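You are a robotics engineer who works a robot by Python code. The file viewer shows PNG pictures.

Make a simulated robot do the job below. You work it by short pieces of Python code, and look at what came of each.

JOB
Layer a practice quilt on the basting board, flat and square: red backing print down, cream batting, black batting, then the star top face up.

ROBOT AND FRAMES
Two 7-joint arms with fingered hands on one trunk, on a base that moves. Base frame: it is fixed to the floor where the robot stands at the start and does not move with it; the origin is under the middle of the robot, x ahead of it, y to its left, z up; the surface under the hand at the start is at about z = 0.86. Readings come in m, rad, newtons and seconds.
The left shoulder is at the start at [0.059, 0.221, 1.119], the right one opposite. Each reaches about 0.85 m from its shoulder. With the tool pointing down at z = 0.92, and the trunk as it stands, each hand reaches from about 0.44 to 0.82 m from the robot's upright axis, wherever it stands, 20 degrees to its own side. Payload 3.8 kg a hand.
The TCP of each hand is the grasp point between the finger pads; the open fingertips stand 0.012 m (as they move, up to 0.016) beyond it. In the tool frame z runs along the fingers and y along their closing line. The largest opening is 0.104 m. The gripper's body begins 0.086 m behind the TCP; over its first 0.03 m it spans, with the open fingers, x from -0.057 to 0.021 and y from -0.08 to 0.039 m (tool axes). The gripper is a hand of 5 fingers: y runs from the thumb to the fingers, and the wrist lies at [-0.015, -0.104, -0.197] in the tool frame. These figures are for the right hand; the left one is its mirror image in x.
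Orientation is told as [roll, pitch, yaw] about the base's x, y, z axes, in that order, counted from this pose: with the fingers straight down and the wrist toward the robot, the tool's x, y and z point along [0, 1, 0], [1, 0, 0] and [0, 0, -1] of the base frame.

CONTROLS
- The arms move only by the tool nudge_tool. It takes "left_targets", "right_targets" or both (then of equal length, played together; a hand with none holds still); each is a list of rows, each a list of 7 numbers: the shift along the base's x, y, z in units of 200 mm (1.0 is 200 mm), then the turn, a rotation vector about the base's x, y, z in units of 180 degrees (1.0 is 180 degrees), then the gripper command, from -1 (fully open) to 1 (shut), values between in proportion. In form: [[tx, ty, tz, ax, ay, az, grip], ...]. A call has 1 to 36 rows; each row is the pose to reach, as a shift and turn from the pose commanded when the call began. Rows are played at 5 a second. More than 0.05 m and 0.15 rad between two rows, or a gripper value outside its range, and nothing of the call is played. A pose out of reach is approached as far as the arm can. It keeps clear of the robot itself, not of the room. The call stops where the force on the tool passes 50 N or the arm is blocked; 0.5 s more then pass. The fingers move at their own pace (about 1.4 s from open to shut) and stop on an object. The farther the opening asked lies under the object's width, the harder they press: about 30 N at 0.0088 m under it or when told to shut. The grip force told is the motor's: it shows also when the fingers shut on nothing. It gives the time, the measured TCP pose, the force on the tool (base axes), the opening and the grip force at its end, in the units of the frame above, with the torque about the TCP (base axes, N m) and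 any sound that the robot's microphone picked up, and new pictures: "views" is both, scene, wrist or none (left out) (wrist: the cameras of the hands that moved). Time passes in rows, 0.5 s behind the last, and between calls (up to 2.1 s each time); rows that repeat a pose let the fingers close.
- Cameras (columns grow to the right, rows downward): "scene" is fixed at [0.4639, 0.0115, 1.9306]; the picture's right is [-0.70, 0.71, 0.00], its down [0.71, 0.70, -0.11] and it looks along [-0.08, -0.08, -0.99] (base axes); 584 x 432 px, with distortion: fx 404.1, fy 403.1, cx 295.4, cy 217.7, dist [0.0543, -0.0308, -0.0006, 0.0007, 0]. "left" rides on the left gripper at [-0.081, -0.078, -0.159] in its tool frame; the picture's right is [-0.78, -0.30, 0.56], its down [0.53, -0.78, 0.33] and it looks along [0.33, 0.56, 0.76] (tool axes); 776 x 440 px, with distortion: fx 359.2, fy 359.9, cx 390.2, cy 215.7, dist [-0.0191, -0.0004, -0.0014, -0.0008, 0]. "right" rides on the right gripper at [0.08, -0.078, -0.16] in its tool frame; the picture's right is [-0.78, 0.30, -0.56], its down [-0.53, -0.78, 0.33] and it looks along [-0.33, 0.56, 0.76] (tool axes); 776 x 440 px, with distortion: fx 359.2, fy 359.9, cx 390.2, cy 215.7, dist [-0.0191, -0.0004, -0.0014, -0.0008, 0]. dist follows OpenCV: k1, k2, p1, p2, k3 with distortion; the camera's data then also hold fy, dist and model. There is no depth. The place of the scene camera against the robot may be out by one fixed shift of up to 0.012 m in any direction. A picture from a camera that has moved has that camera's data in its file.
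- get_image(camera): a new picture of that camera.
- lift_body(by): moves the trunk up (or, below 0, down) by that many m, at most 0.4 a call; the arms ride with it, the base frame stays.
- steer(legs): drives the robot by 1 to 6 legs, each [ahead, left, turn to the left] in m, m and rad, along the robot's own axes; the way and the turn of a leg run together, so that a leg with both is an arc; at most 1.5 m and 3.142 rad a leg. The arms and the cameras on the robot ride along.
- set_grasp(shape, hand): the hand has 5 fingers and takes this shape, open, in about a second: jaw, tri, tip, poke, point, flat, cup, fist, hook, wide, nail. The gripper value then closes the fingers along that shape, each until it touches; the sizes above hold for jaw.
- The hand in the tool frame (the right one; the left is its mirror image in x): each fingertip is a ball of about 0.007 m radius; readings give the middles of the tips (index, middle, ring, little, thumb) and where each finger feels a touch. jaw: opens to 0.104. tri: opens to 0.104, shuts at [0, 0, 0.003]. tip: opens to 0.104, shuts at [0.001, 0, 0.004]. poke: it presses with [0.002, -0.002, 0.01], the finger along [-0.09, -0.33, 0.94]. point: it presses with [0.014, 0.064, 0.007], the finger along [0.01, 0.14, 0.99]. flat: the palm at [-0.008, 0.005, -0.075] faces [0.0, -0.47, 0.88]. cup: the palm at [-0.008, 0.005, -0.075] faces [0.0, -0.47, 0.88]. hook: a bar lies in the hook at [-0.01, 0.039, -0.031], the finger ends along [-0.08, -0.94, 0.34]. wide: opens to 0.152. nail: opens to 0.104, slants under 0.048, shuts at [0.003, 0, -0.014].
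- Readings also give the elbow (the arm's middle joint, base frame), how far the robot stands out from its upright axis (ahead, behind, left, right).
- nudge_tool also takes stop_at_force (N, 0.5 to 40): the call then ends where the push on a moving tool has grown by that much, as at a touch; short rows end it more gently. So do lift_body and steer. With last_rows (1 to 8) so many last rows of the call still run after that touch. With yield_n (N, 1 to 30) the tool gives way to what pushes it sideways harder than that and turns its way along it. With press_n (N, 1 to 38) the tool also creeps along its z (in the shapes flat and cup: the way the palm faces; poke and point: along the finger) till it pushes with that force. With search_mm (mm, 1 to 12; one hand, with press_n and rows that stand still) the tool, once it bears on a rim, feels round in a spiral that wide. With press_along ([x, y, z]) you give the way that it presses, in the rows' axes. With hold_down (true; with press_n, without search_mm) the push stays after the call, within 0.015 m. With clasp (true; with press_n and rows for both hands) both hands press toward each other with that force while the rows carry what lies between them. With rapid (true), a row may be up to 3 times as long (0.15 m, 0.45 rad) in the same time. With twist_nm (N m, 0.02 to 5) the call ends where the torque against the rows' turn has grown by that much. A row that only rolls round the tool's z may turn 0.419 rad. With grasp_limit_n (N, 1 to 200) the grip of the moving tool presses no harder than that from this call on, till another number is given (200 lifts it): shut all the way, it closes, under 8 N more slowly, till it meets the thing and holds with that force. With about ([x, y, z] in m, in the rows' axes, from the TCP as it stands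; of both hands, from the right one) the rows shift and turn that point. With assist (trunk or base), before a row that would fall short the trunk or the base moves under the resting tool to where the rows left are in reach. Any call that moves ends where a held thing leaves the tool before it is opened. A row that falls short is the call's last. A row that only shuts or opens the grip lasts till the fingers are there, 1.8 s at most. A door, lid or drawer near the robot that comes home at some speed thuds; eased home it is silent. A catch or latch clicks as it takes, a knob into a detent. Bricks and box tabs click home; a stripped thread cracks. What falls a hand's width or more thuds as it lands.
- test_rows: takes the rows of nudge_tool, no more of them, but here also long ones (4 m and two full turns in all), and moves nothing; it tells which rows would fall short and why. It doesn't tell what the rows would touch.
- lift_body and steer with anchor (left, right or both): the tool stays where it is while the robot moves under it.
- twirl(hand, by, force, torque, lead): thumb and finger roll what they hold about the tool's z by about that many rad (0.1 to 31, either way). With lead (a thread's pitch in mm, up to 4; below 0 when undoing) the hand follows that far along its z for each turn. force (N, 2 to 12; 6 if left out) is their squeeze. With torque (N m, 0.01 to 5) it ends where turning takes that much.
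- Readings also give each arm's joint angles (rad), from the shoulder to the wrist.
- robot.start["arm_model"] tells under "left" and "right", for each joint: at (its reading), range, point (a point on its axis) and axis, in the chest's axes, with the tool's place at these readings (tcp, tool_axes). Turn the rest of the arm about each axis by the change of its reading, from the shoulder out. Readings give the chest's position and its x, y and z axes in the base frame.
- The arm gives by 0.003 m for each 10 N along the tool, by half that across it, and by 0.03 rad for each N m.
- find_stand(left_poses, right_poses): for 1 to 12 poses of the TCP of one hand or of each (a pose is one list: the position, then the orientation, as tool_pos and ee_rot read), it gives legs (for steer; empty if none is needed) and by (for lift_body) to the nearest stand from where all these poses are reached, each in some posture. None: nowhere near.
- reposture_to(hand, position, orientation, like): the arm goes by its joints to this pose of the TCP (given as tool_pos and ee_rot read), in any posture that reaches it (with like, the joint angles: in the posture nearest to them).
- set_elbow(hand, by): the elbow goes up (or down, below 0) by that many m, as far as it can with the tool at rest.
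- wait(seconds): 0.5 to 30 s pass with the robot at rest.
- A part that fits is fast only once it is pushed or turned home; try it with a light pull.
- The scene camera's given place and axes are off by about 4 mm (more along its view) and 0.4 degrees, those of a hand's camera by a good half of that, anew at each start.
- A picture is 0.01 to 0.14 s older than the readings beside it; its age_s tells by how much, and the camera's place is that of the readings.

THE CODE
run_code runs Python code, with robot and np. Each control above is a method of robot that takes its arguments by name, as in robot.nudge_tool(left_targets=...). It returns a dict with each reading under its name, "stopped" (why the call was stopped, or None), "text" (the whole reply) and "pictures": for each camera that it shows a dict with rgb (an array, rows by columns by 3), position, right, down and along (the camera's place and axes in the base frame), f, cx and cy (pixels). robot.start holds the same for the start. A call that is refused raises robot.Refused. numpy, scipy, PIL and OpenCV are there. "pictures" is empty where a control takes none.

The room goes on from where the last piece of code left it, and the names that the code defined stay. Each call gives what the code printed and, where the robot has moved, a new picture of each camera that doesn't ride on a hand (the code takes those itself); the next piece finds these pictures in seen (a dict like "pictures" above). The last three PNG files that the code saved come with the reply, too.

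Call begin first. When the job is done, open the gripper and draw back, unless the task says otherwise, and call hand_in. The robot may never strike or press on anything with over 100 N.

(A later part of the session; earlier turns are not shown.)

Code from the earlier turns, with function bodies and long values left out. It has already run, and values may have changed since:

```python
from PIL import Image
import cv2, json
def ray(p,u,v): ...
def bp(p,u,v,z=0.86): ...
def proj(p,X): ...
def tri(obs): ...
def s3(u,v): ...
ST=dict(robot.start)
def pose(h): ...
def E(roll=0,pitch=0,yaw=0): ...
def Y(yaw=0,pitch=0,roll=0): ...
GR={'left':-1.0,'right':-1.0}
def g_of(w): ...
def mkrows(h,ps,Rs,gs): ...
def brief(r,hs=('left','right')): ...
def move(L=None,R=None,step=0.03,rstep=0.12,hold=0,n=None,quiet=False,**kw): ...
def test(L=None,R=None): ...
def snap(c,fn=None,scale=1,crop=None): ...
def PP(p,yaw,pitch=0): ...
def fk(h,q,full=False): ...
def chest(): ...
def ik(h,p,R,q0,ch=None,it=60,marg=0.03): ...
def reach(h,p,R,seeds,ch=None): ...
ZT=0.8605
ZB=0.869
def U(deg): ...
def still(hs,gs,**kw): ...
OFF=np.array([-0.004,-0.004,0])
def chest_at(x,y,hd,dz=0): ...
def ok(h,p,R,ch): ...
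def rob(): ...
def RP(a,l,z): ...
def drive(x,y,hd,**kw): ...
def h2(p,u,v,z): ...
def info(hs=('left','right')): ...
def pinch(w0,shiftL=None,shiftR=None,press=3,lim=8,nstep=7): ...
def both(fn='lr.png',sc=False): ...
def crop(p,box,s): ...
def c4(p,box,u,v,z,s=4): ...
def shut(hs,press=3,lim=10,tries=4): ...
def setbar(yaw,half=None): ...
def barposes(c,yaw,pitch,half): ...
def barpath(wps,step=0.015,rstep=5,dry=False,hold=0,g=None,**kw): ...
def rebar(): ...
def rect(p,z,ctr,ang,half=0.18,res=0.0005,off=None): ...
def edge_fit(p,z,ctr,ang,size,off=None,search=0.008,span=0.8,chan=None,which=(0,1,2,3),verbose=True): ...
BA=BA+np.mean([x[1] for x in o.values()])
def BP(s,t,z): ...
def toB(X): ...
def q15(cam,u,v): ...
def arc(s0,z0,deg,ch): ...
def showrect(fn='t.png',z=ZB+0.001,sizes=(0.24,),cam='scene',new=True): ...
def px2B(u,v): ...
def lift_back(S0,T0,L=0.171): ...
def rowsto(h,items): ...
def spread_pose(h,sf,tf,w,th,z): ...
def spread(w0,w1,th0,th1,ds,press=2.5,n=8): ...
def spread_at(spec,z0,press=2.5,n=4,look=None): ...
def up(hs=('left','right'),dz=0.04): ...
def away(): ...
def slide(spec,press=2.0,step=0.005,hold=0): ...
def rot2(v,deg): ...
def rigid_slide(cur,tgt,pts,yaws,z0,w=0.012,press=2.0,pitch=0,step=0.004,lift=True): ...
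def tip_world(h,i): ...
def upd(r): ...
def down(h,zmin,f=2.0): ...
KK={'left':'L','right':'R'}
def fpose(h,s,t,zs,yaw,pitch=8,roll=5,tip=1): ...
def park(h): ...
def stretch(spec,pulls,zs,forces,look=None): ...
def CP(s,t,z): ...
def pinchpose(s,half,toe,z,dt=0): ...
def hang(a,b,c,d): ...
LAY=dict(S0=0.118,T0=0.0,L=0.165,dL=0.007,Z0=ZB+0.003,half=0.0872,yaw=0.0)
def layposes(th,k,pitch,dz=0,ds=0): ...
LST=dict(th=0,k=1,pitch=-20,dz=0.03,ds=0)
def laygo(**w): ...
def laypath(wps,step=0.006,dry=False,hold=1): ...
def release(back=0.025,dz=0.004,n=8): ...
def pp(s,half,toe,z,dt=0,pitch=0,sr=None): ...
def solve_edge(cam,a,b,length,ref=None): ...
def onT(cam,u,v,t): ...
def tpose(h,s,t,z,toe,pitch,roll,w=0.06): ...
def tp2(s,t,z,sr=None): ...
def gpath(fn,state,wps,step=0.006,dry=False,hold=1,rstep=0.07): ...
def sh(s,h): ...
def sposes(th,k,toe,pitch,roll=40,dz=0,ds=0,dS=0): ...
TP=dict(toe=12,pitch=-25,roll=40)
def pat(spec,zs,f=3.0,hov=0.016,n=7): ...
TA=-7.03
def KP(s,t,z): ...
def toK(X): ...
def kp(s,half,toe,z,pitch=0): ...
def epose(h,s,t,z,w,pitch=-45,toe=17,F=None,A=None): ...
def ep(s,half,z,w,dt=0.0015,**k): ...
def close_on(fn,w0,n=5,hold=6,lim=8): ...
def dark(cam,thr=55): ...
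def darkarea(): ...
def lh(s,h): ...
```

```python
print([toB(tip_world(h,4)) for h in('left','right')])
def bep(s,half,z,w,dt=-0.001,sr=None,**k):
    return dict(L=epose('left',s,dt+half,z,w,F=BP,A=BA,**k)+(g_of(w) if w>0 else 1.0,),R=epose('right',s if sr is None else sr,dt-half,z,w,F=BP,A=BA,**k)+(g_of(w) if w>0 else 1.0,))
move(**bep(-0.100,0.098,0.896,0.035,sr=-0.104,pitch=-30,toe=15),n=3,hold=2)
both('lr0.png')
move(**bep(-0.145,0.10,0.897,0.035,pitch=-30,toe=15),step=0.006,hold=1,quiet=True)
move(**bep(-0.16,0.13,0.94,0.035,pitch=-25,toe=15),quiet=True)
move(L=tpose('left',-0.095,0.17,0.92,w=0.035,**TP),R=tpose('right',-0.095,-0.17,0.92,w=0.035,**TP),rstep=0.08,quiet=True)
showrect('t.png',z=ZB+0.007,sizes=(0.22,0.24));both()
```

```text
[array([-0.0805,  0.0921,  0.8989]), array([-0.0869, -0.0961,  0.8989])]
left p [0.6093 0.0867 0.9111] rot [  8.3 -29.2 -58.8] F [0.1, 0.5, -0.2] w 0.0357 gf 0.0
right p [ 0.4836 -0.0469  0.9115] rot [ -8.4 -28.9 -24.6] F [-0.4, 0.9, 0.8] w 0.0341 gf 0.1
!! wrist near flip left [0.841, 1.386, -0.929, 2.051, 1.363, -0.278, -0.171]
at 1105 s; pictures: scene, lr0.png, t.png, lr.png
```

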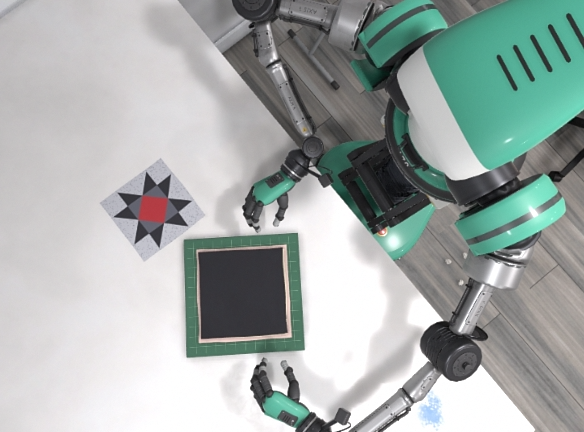

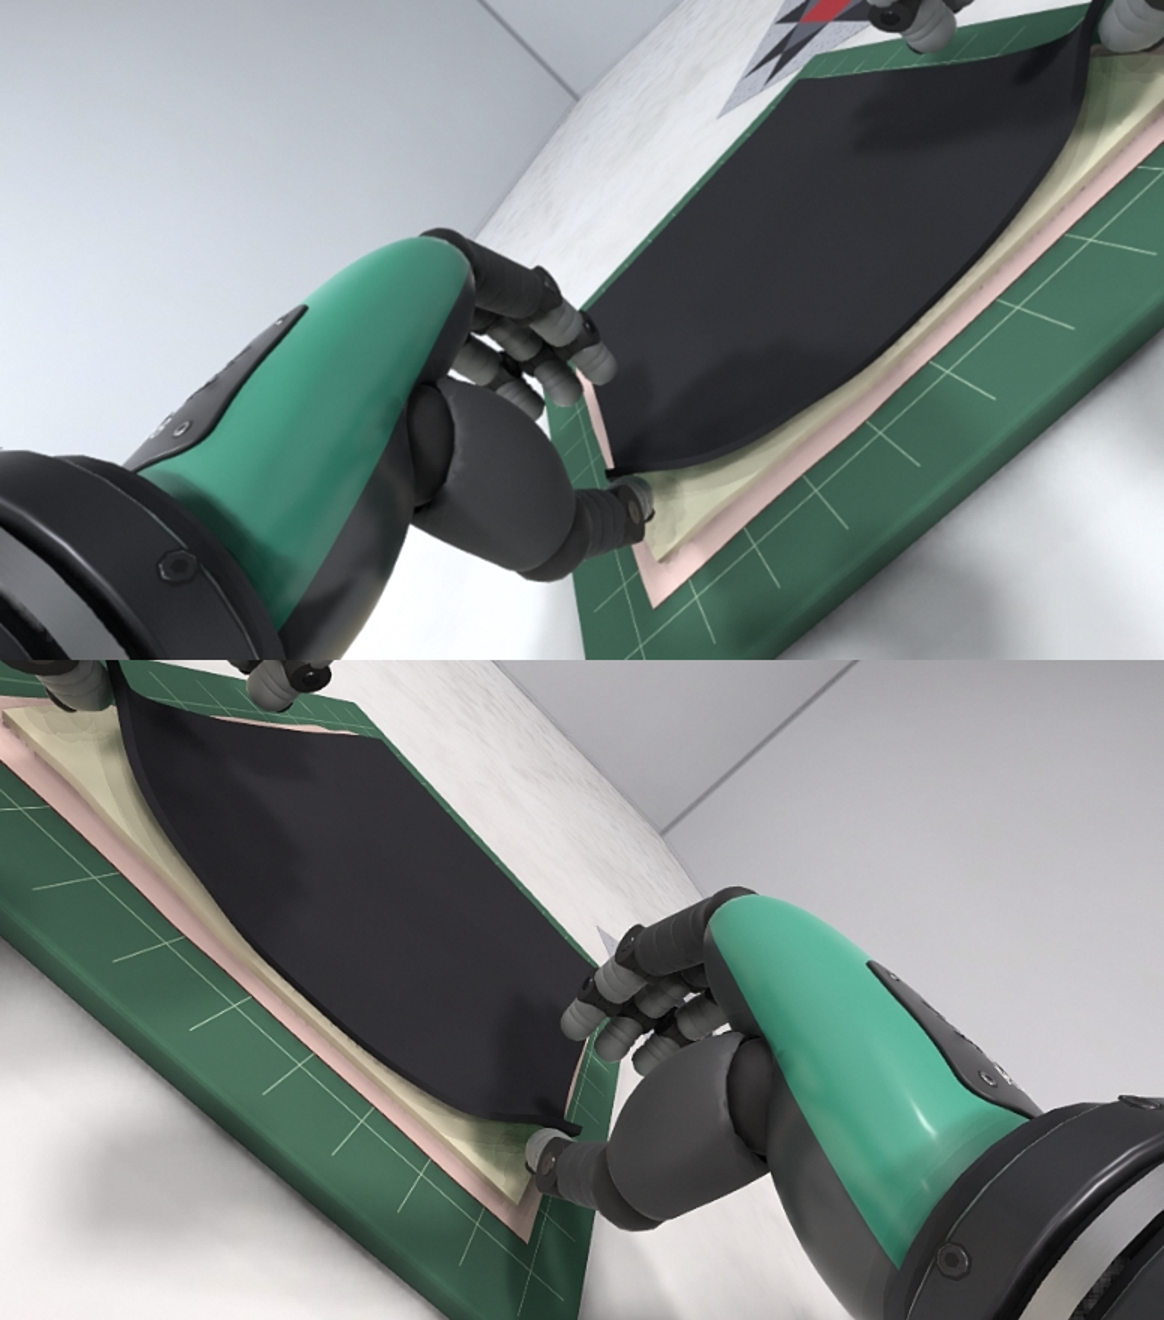

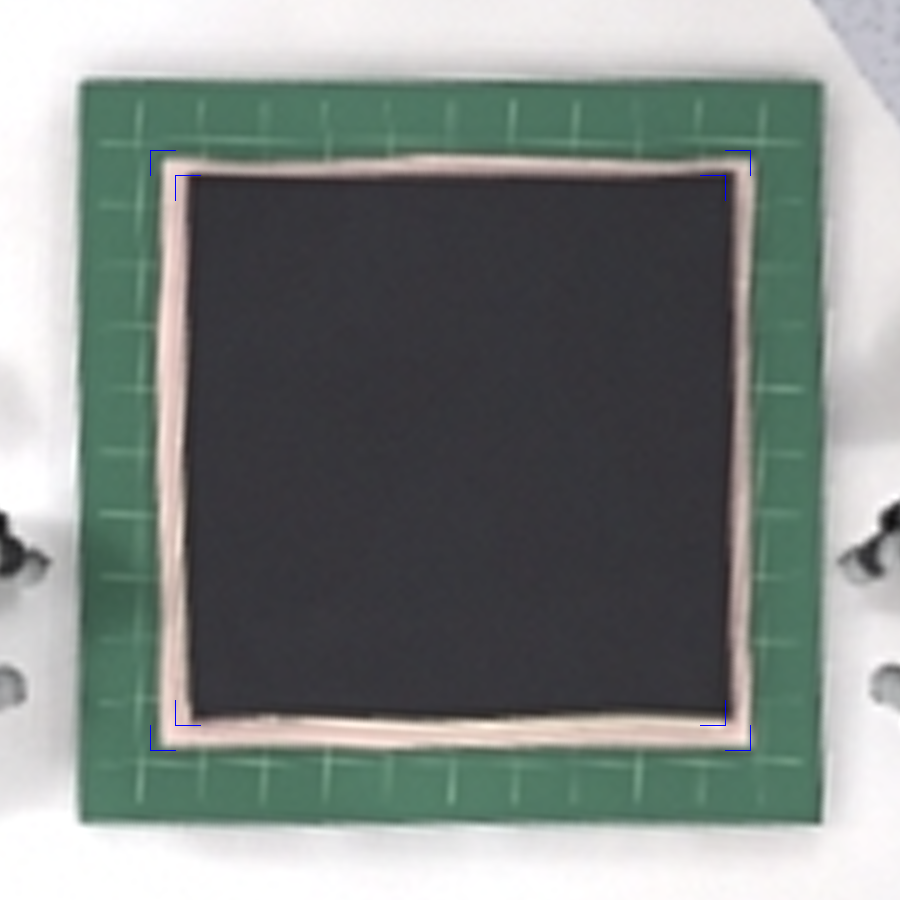

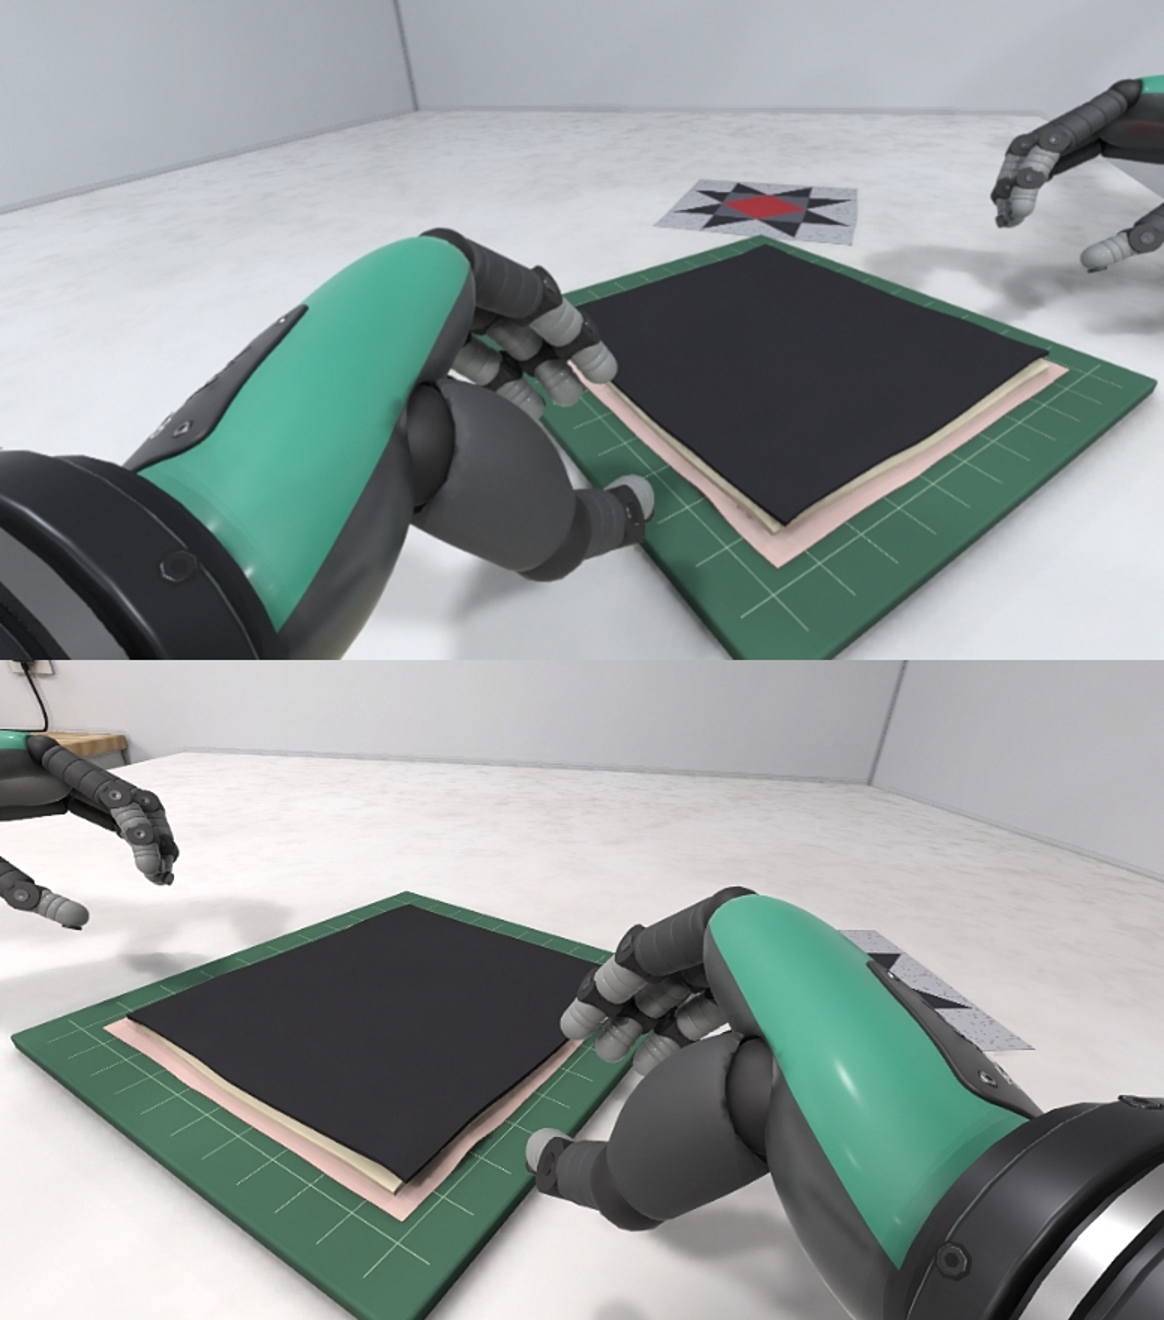

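```python
print(ST['left_joint angles'],ST['right_joint angles'],ST['left_elbow'],ST['right_elbow'])
move(L=(BP(-0.06,0.19,0.98),Y(BA-8,-8),g_of(0.012)),R=(BP(-0.06,-0.19,0.98),Y(BA+12,-8),g_of(0.012)),rstep=0.08,quiet=True)
print(ST['left_joint angles'],ST['right_joint angles'],ST['left_elbow'],ST['right_elbow'])
move(L=(RP(0.55,0.13,1.0),Y(-15-12,-8)),R=(RP(0.55,-0.16,1.0),Y(-15+12,-8)),quiet=True)
p=snap('scene'); SC=np.array([0.625,-0.3645,0])
_=edge_fit(p,ZT+0.001,SC,TA,0.20,off=OFF)
print(toK(SC))
def hp(c,a,half,toe,z,pitch=0): return dict(L=(KP(c[0]+a,c[1]+half,z),Y(TA)*Y(0,pitch)*Y(-toe)),R=(KP(c[0]+a,c[1]-half,z),Y(TA)*Y(0,pitch)*Y(toe)))
for st,cs in [((-0.022,-0.13,-12),[(0.274,-0.587),(0.13,-0.597)]),((-0.13,-0.04,-22),[(0.13,-0.597),(0.07,-0.597),(0.0,-0.52)]),((-0.235,0.03,-18),[(0.0,-0.52),(-0.064,-0.46)])]:
    ch=chest_at(*st,0.014)
    for c in cs:
        P=hp(c,-0.04,0.078,20,0.873); eL,qL=ok('left',*P['L'],ch);eR,qR=ok('right',*P['R'],ch); print(st,c,round(eL,4),np.round(qL,1),round(eR,4),np.round(qR,1))
```

```text
[1.194, 0.731, -0.784, 0.768, 2.274, -1.372, -0.86] [1.744, 0.951, -2.051, 2.428, -0.147, -1.152, 2.435] [0.3602, 0.3683, 1.0355] [0.1245, -0.4446, 1.1278]
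[1.412, 0.983, -1.049, 1.422, 1.559, -1.026, -0.271] [2.101, 0.618, -1.826, 2.199, 1.037, -1.569, 1.85] [0.3389, 0.4252, 1.0952] [0.1902, -0.384, 1.2241]
far dist 0.0980 tilt 0.36 sd 0.0003 n 41
left dist 0.0998 tilt -0.35 sd 0.0006 n 38
near dist 0.1026 tilt 0.95 sd 0.0022 n 35
right dist 0.1001 tilt -0.31 sd 0.0003 n 37
 centre s -0.0023 t -0.0002  size 0.2006 x 0.1999  angle 0.16
[ 0.2736 -0.5867  0.    ]
(-0.022, -0.13, -12) (0.274, -0.587) 0.0 [ 1.3  0.3 -1.2  1.4  0.7 -1.2  0.7] 0.0 [ 1.2  0.7 -1.   1.5  1.1 -1.1  0.2]
(-0.022, -0.13, -12) (0.13, -0.597) 0.0001 [ 1.2  0.4 -1.2  1.9  0.6 -1.5  1.1] 0.0 [ 1.   1.2 -1.   2.1  1.  -1.1  0.5]
(-0.13, -0.04, -22) (0.13, -0.597) 0.0 [ 1.3  0.3 -1.2  1.4  0.6 -1.4  0.9] 0.0001 [ 1.3  0.6 -1.   1.3  1.2 -1.1 -0.1]
(-0.13, -0.04, -22) (0.07, -0.597) 0.0 [ 1.3  0.4 -1.2  1.7  0.6 -1.5  1.1] 0.0 [ 1.2  0.8 -1.   1.6  1.2 -1.1  0.1]
(-0.13, -0.04, -22) (0.0, -0.52) 0.0001 [ 1.2  0.6 -1.2  2.1  0.6 -1.6  1.2] 0.0 [ 1.1  0.9 -1.   2.   1.  -1.1  0.4]
(-0.235, 0.03, -18) (0.0, -0.52) 0.0 [ 1.3  0.3 -1.2  1.5  0.6 -1.4  0.9] 0.0 [ 1.2  0.8 -1.   1.5  1.1 -1.1  0.1]
(-0.235, 0.03, -18) (-0.064, -0.46) 0.0 [ 1.2  0.5 -1.2  1.9  0.6 -1.5  1. ] 0.0001 [ 1.1  0.9 -1.   1.9  1.  -1.1  0.3]
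at 1109 s; pictures: scene
```

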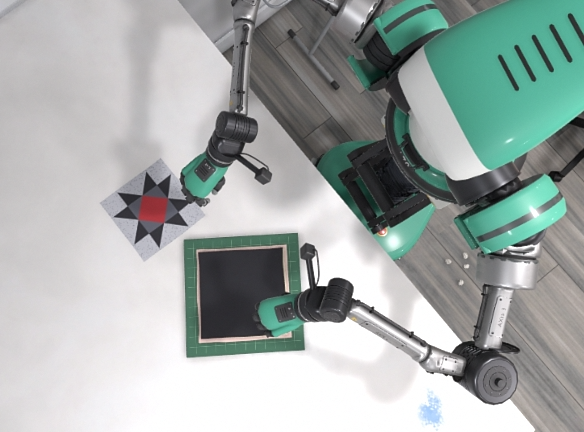

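```python
p=snap('scene')
Image.fromarray(cv2.resize(p['rgb'],None,fx=2,fy=2,interpolation=cv2.INTER_CUBIC)).save('s.png')
SC=np.array([0.623,-0.3645,0])
Image.fromarray(rect(p,ZT+0.001,SC,TA,half=0.18,res=0.0005,off=OFF)).save('t.png')
edge_fit(p,ZT+0.001,SC,TA,0.20,off=OFF)
print(rob(), ST['left_elbow'],ST['right_elbow'])
```

```text
far dist 0.1000 tilt 0.40 sd 0.0003 n 38
left dist 0.1000 tilt -0.28 sd 0.0007 n 39
near dist 0.1004 tilt 1.02 sd 0.0020 n 33
right dist 0.0998 tilt -0.37 sd 0.0003 n 36
 centre s -0.0002 t 0.0001  size 0.2004 x 0.1998  angle 0.19
(array([0.002 , 0.0535, 0.    ]), np.float64(-15.2406773504799)) [0.3517, 0.4096, 1.1046] [0.0922, -0.4485, 1.197]
at 1109 s; pictures: s.png, t.png
```

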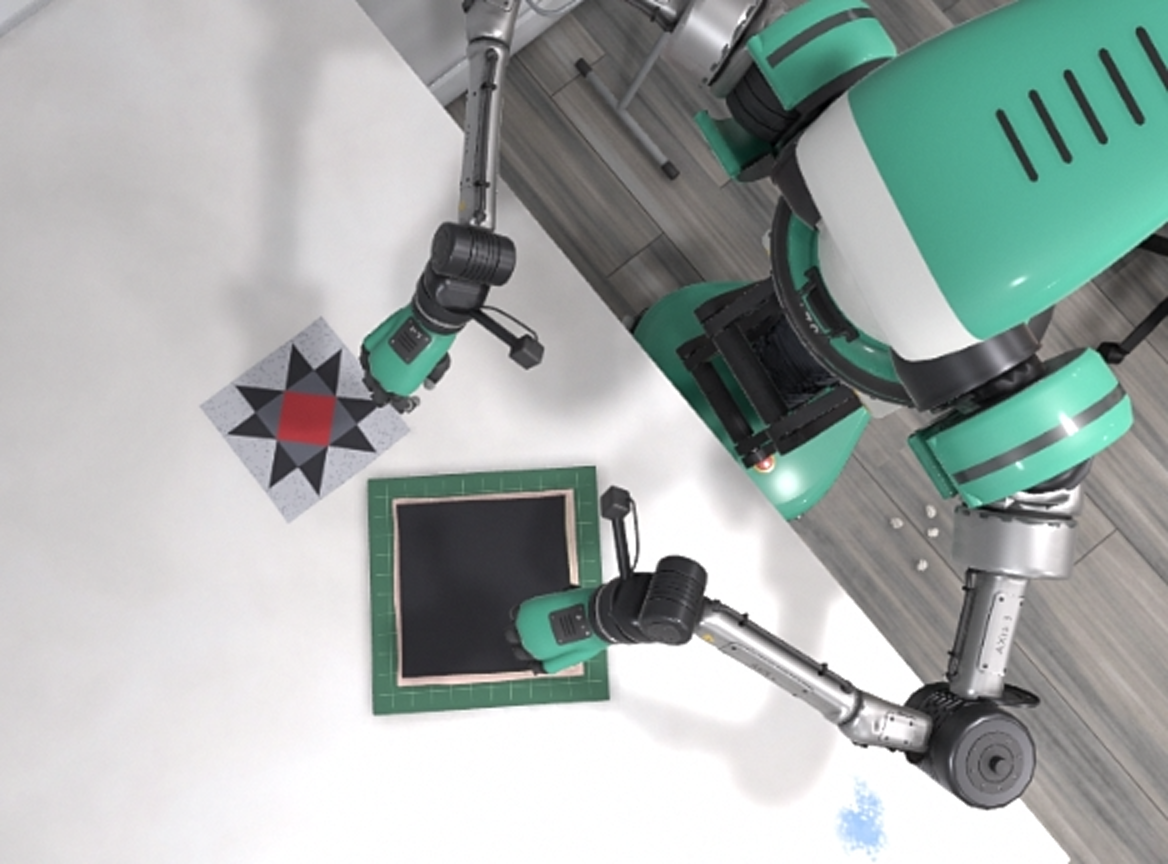

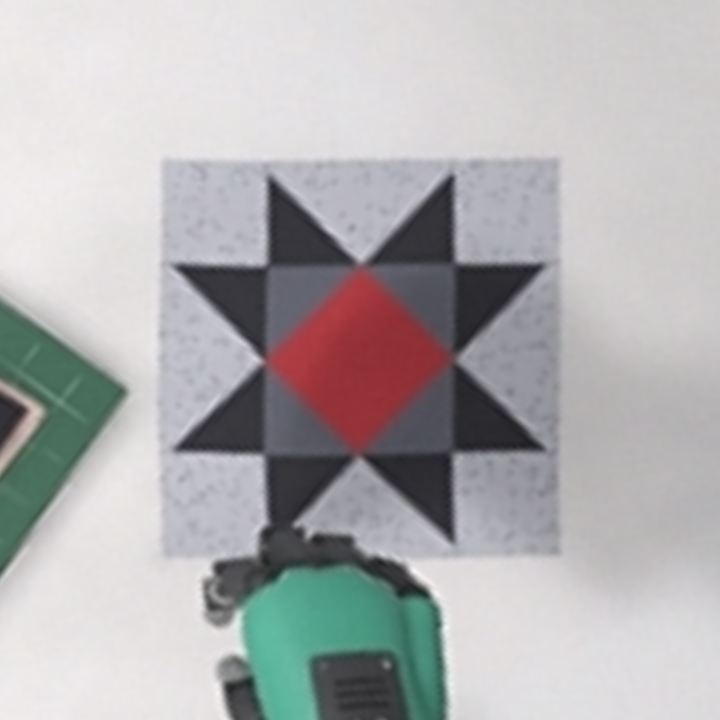

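```python
r=upd(robot.set_elbow(hand='right',by=-0.08)); print(ST['right_elbow'],ST['right_joint angles'] if 'right_joint angles' in ST else [k for k in ST if 'joint' in k])
drive(-0.022,-0.13,-12)
print(toK(SC))
c=(0.2713,-0.587)
P=hp(c,-0.055,0.076,20,0.93)
r=test(**P)
```

```text
[0.102, -0.4528, 1.1162] [1.56, 1.03, -1.251, 2.049, 1.007, -1.22, 0.848]
robot (array([-0.0216, -0.1315,  0.    ]), np.float64(-11.745634800181875)) None
[ 0.2716 -0.587   0.    ]
every row is in reach
left fingertips at the last pose, as now bent (base frame): [[0.587, -0.295, 0.926], [0.595, -0.28, 0.926], [0.603, -0.266, 0.93], [0.612, -0.252, 0.943], [0.566, -0.277, 0.927]]
right fingertips at the last pose, as now bent (base frame): [[0.57, -0.424, 0.926], [0.574, -0.441, 0.926], [0.579, -0.457, 0.93], [0.584, -0.472, 0.942], [0.545, -0.436, 0.927]]
at 1113 s; pictures: scene
```

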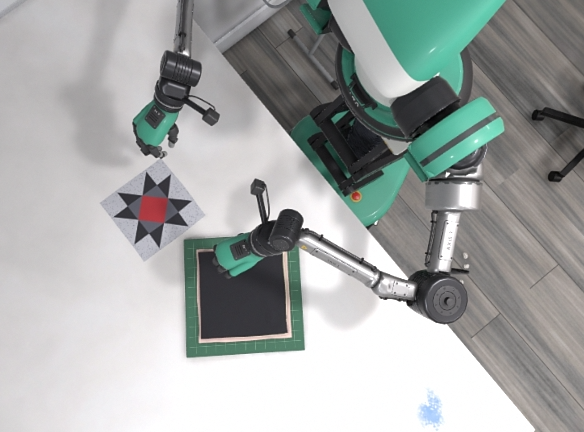

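```python
move(**hp(c,-0.055,0.076,20,0.96),step=0.03)
move(**hp(c,-0.055,0.076,20,0.885),step=0.015)
info(); both()
print([np.round(toK(tip_world(h,i)),4).tolist() for h in('left','right') for i in (0,1,2,4)])
```

```text
left p [ 0.5782 -0.284   0.9626] rot [ -0.1   0.1 -27.2] F [-0.5, -0.6, 0.6] w 0.0117 gf 0.1
right p [ 0.557  -0.433   0.9614] rot [ 0.1 -0.2 12.9] F [-0.1, -0.4, -0.4] w 0.0118 gf 0.0
left p [ 0.5778 -0.2827  0.8834] rot [  0.   -0.1 -26.7] F [-0.6, -0.4, -0.5] w 0.0117 gf 0.1
right p [ 0.5594 -0.4342  0.8841] rot [ 0.  -0.1 12.8] F [-0.8, -0.4, 0.0] w 0.0118 gf 0.0
left w 0.0117 gf 0.1 idx [-0.0059, 0.0131, 0.0036] mid [0.0112, 0.0137, 0.0035] th [-0.0001, -0.0137, 0.0027] elb [0.3602, 0.0804, 1.0649]
right w 0.0118 gf 0.0 idx [0.0069, 0.0127, 0.0035] mid [-0.0105, 0.0118, 0.0041] th [0.0002, -0.0144, 0.0033] elb [0.1552, -0.5904, 1.0817]
[[0.2271, -0.5213, 0.8798], [0.2334, -0.5054, 0.8799], [0.2384, -0.4903, 0.8836], [0.2038, -0.5068, 0.8807], [0.2266, -0.6531, 0.8806], [0.2317, -0.6698, 0.88], [0.2395, -0.6858, 0.8841], [0.2034, -0.6686, 0.8808]]
at 1116 s; pictures: scene, lr.png
```

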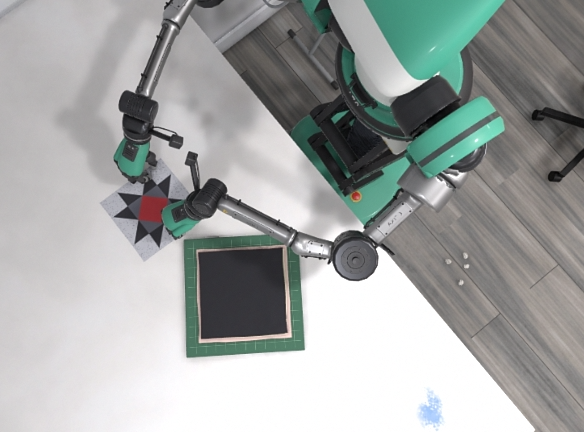

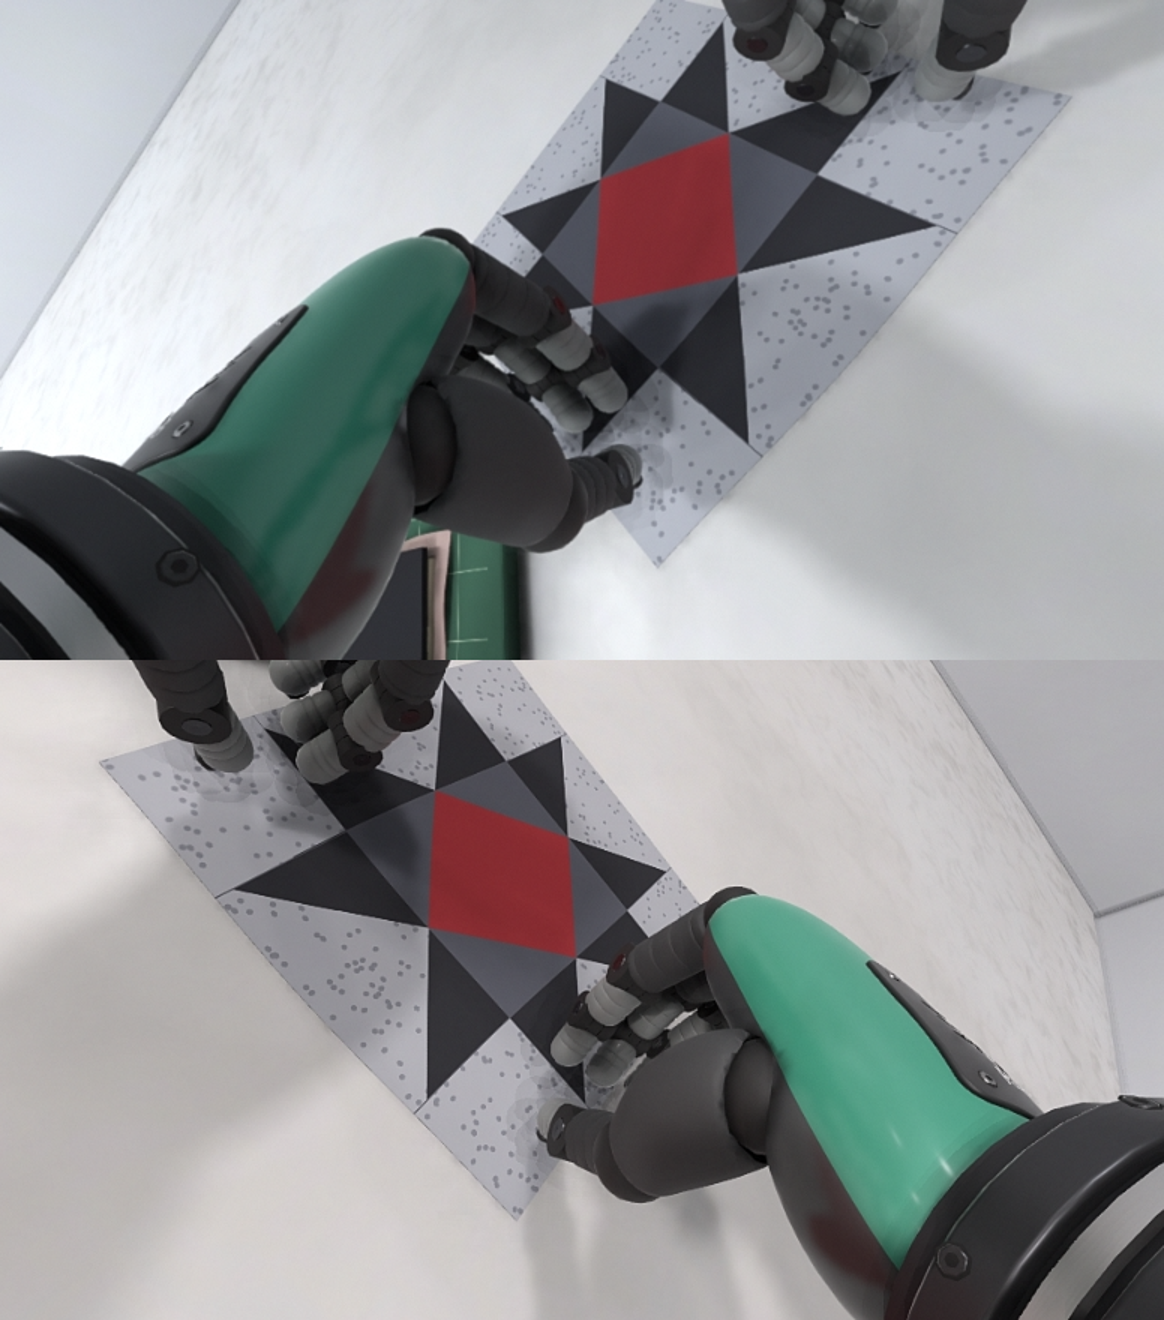

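```python
def slide(ds,dt,f=2.0,step=0.006,pre=3):
    n=max(1,int(np.ceil(np.hypot(ds,dt)/step))); d=ds*U(TA)+dt*U(TA+90)
    rows=lambda h:[[0]*6+[GR[h]]]*pre+[list(d*(i+1)/n/0.2)+[0,0,0,GR[h]] for i in range(n)]+[list(d/0.2)+[0,0,0,GR[h]]]
    r=upd(robot.nudge_tool(left_targets=rows('left'),right_targets=rows('right'),press_n=f,press_along=[0,0,-1])); brief(r)
    print([np.round(toK(pose(h)[0]),4) for h in('left','right')], ST['left_elbow'],ST['right_elbow'])
move(**hp(c,-0.055,0.076,20,0.878),step=0.004,quiet=True)
down('left',0.868);down('right',0.868)
slide(-0.04,-0.003)
both()
```

```text
down left z 0.8738 touch [-0.7, 1.2, 1.8]
down right z 0.8729 touch [-0.3, 0.2, 0.2]
left p [ 0.536  -0.2796  0.8736] rot [ -0.1  -0.1 -27.2] F [1.0, -0.1, 3.2] w 0.0126 gf 0.1
right p [ 0.5196 -0.4316  0.8727] rot [ 0.   0.1 13. ] F [-0.4, 0.2, 2.6] w 0.0129 gf 0.1
[array([ 0.1748, -0.5134,  0.8736]), array([ 0.1772, -0.6662,  0.8727])] [0.359, 0.0969, 1.0551] [0.125, -0.6102, 1.0762]
at 1123 s; pictures: scene, lr.png
```

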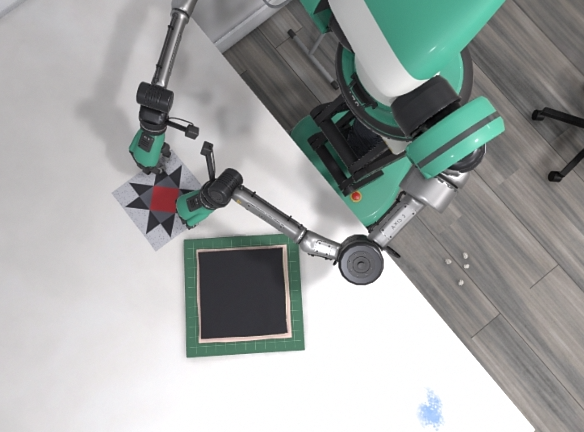

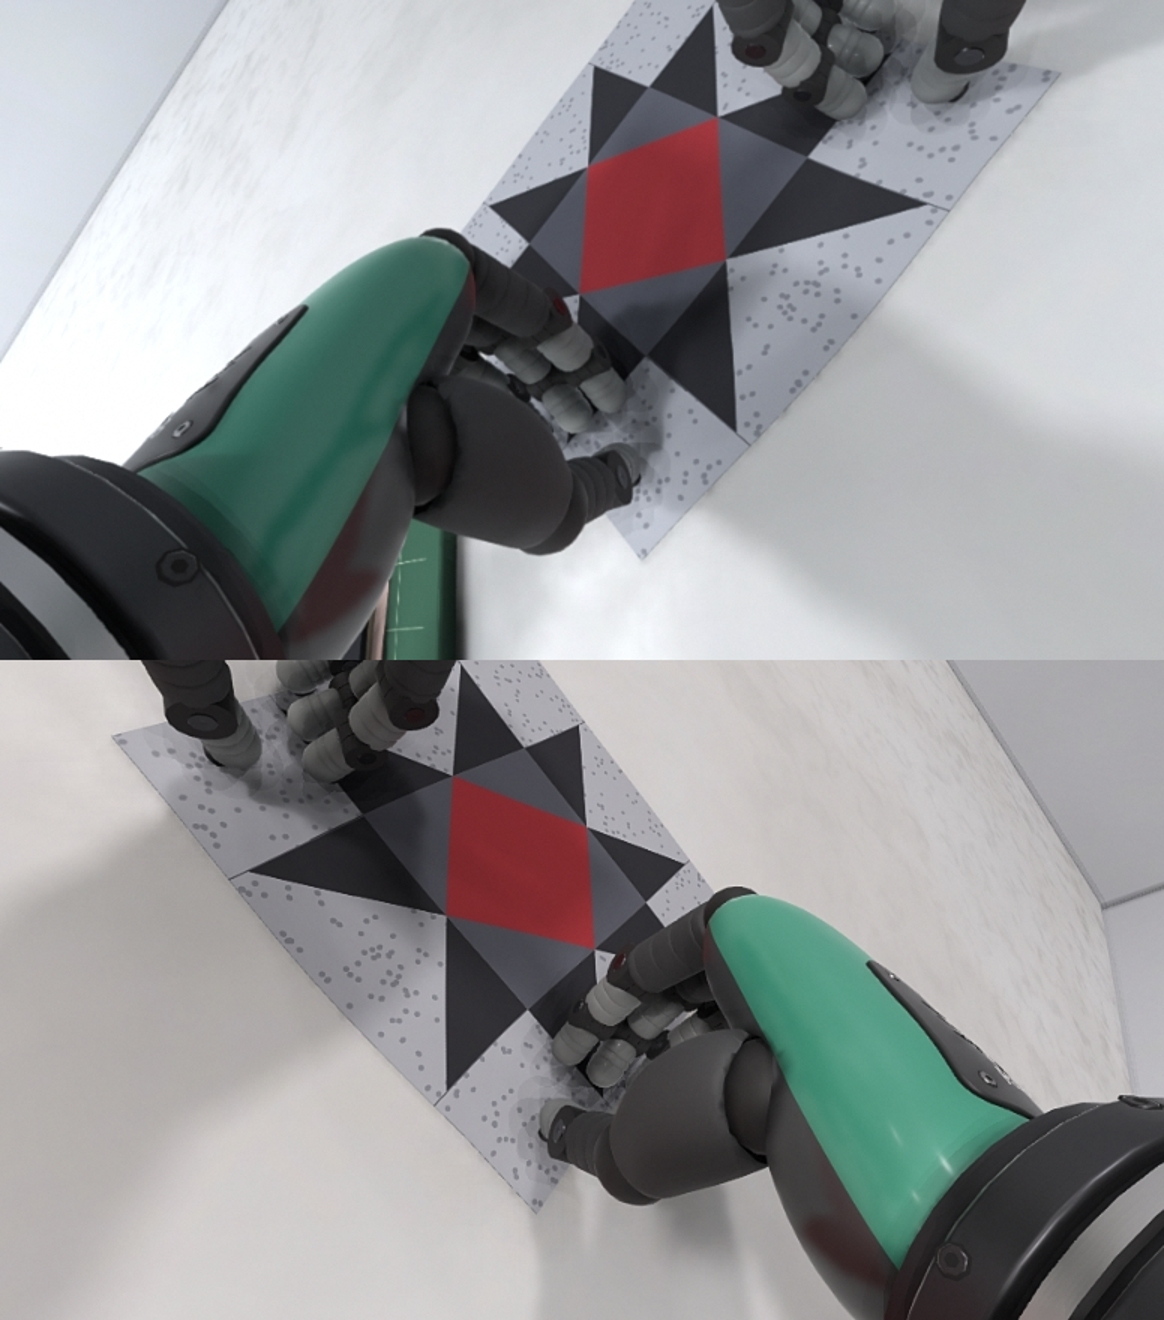

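```python
slide(-0.10,-0.005,pre=1)
both()
up(dz=0.03)
p=snap('scene')
Image.fromarray(rect(p,ZT+0.001,KP(0.133,-0.595,0),TA,half=0.3,res=0.0008,off=OFF)).save('t.png')
```

```text
left p [ 0.4358 -0.2719  0.8742] rot [ -0.1  -0.1 -27.2] F [0.7, 0.0, 1.8] w 0.0126 gf 0.1
right p [ 0.4208 -0.4234  0.8732] rot [ 0.   0.2 13. ] F [-0.1, 0.3, 0.8] w 0.014 gf 0.0
[array([ 0.0745, -0.518 ,  0.8742]), array([ 0.0781, -0.6702,  0.8732])] [0.3477, 0.1165, 1.0371] [0.0452, -0.6415, 1.0891]
at 1128 s; pictures: scene, lr.png, t.png
```

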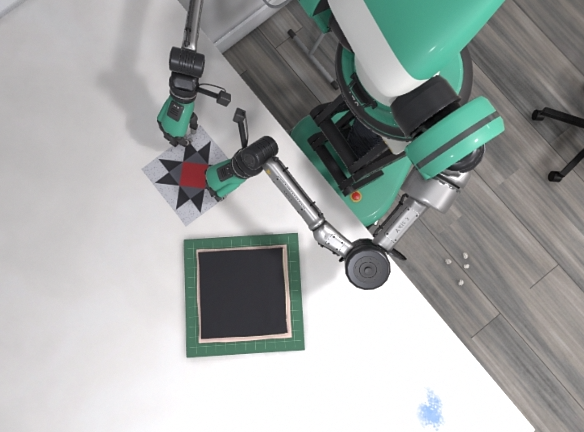

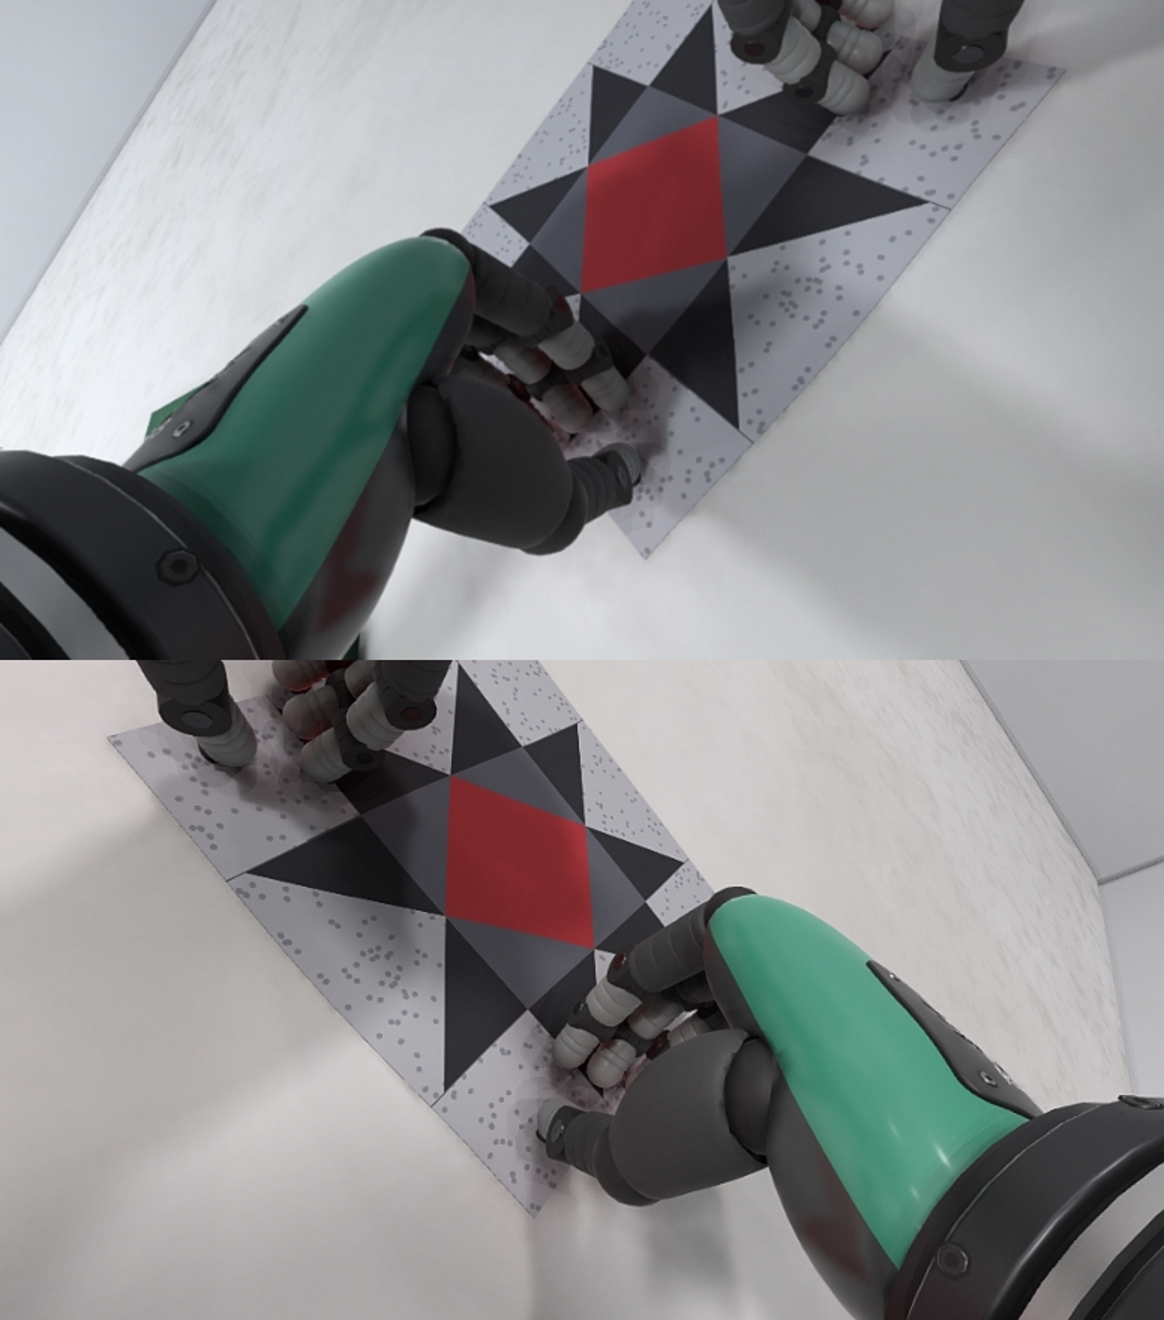

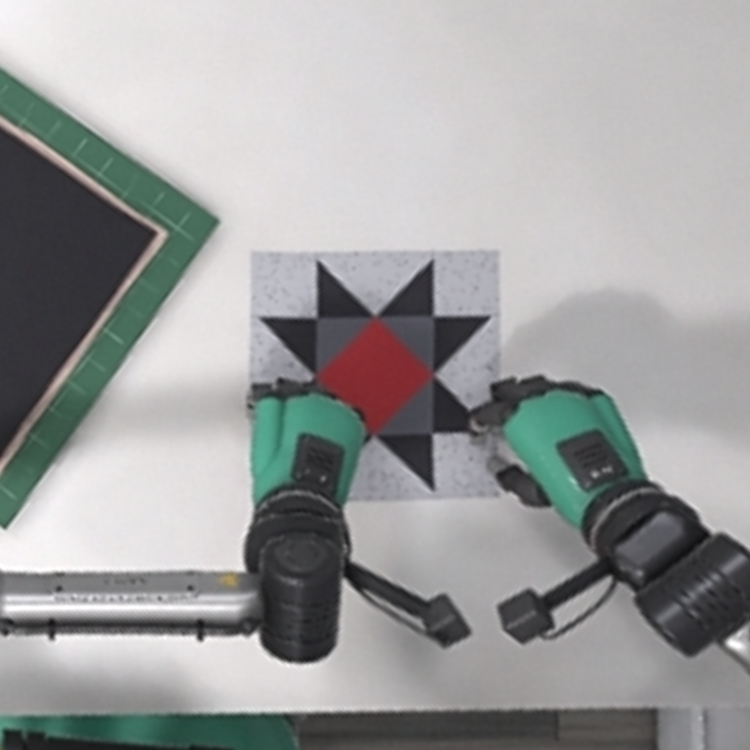

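```python
up(dz=0.06)
drive(-0.13,-0.04,-22)
c=(0.133,-0.595)
for cc in (c,(0.07,-0.595),(0.0,-0.52)):
    print(robot.test_rows(**{h+'_targets':mkrows(h,[hp(cc,-0.055,0.076,20,0.874)[KK[h]][0]],[hp(cc,-0.055,0.076,20,0.874)[KK[h]][1]],[0]) for h in('left','right')})['text'].split('\nleft fingertips')[0])
print(ST['left_elbow'],ST['right_elbow'])
```

```text
robot (array([-0.128 , -0.0443,  0.    ]), np.float64(-22.17346667156286)) None
every row is in reach
every row is in reach
every row is in reach
[0.2877, 0.1251, 1.0764] [-0.1487, -0.5587, 1.1086]
at 1132 s; pictures: scene
```

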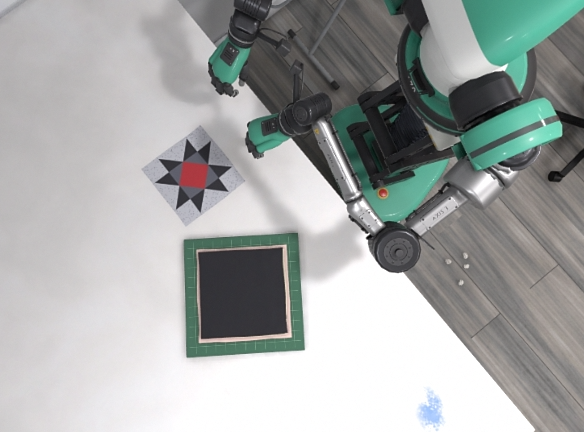

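```python
p=seen['scene']
o=edge_fit(p,ZT+0.001,KP(0.133,-0.595,0),TA,0.20,off=OFF)
c=(0.133+(o[0][0]-o[2][0])/2,-0.595+(o[1][0]-o[3][0])/2);print(c)
move(**hp(c,-0.058,0.076,20,0.93),step=0.03,quiet=True)
move(**hp(c,-0.058,0.076,20,0.880),step=0.01,quiet=True,hold=1)
down('left',0.868);down('right',0.868)
slide(-0.063,0.0)
both()
```

```text
far dist 0.0989 tilt 0.49 sd 0.0002 n 38
left dist 0.0999 tilt -0.08 sd 0.0006 n 38
near dist 0.1002 tilt 0.46 sd 0.0009 n 37
right dist 0.0995 tilt -0.50 sd 0.0005 n 36
 centre s -0.0007 t 0.0002  size 0.1991 x 0.1994  angle 0.09
(np.float64(0.13232779162874753), np.float64(-0.5948011466604879))
down left z 0.8730 touch [-0.3, 0.0, 1.6]
down right z 0.8719 touch [-0.3, -0.2, 0.0]
left p [ 0.3751 -0.2661  0.8722] rot [ -0.4  -0.3 -26.9] F [-0.2, -1.6, 2.9] w 0.0109 gf 0.1
right p [ 0.3563 -0.4134  0.8731] rot [ 0.1 -0.1 13.1] F [-0.3, -0.3, 1.5] w 0.0125 gf 0.0
[array([ 0.0135, -0.5197,  0.8722]), array([ 0.0129, -0.6681,  0.8731])] [0.2797, 0.1278, 1.0359] [-0.0625, -0.5322, 1.0614]
at 1143 s; pictures: scene, lr.png
```

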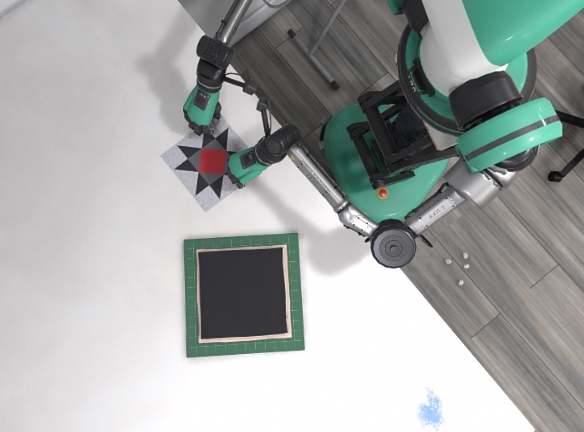

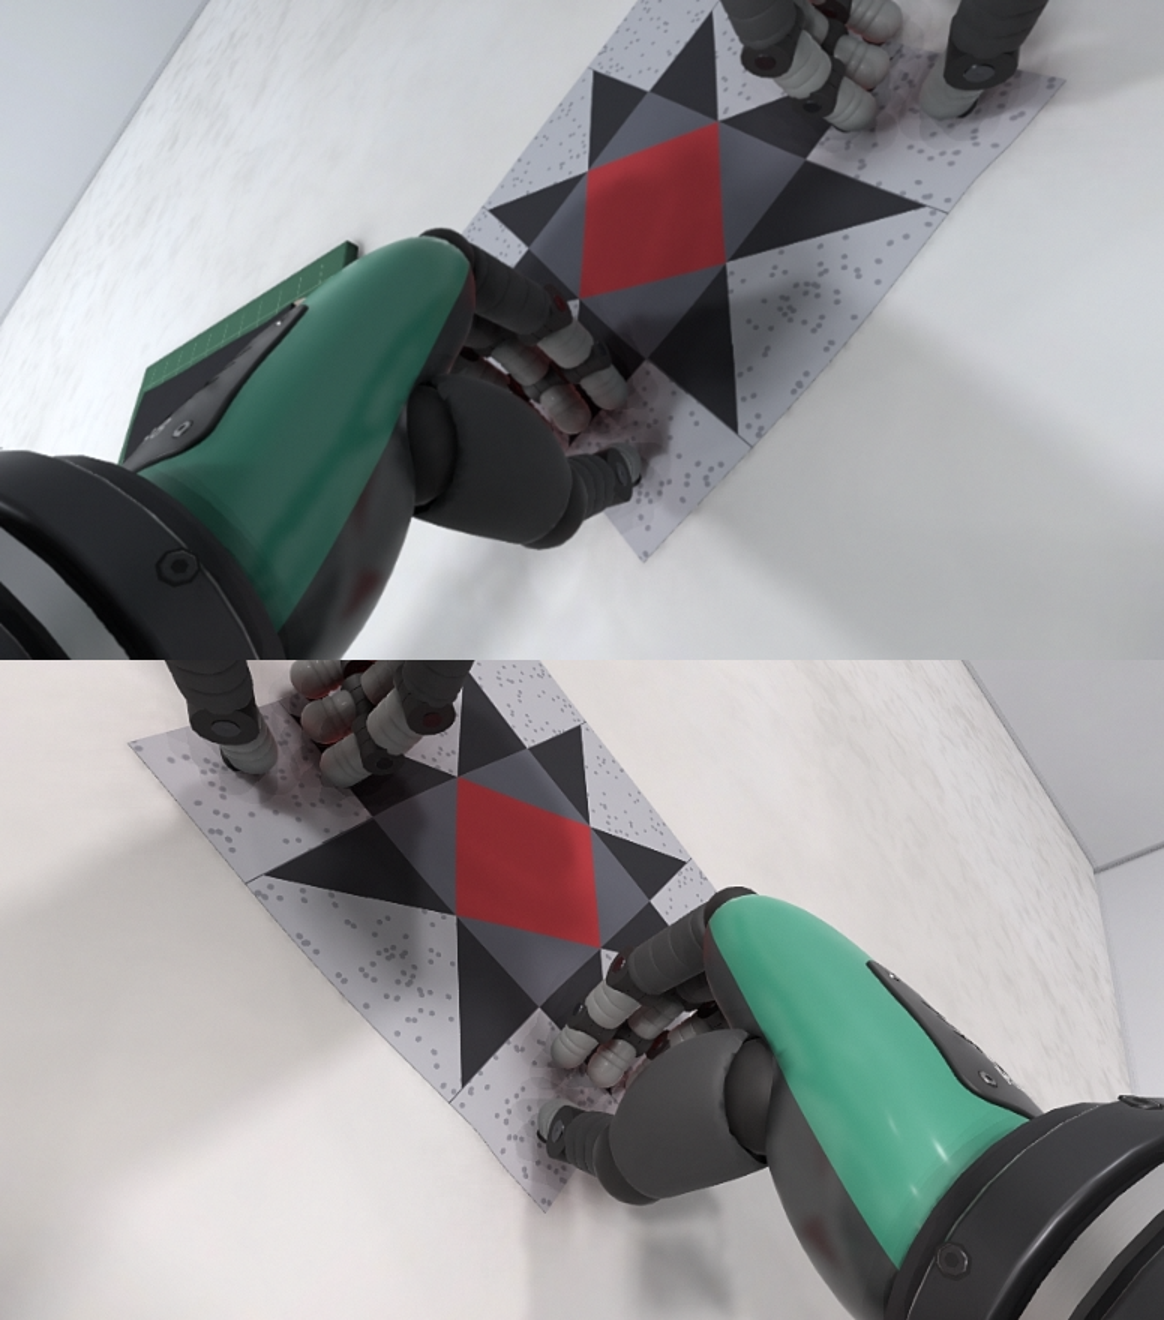

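```python
slide(-0.035,0.037,pre=1,step=0.005)
both()
```

```text
left p [ 0.3448 -0.2248  0.8722] rot [ -0.5  -0.3 -26.9] F [0.4, -0.3, 3.1] w 0.0126 gf 0.0
right p [ 0.3255 -0.3735  0.8728] rot [ 0.1  0.  13.1] F [0.0, -0.6, 2.9] w 0.0115 gf 0.0
[array([-0.0216, -0.4824,  0.8722]), array([-0.0226, -0.6323,  0.8728])] [0.2789, 0.1623, 1.0311] [-0.0766, -0.5344, 1.0595]
at 1147 s; pictures: scene, lr.png
```

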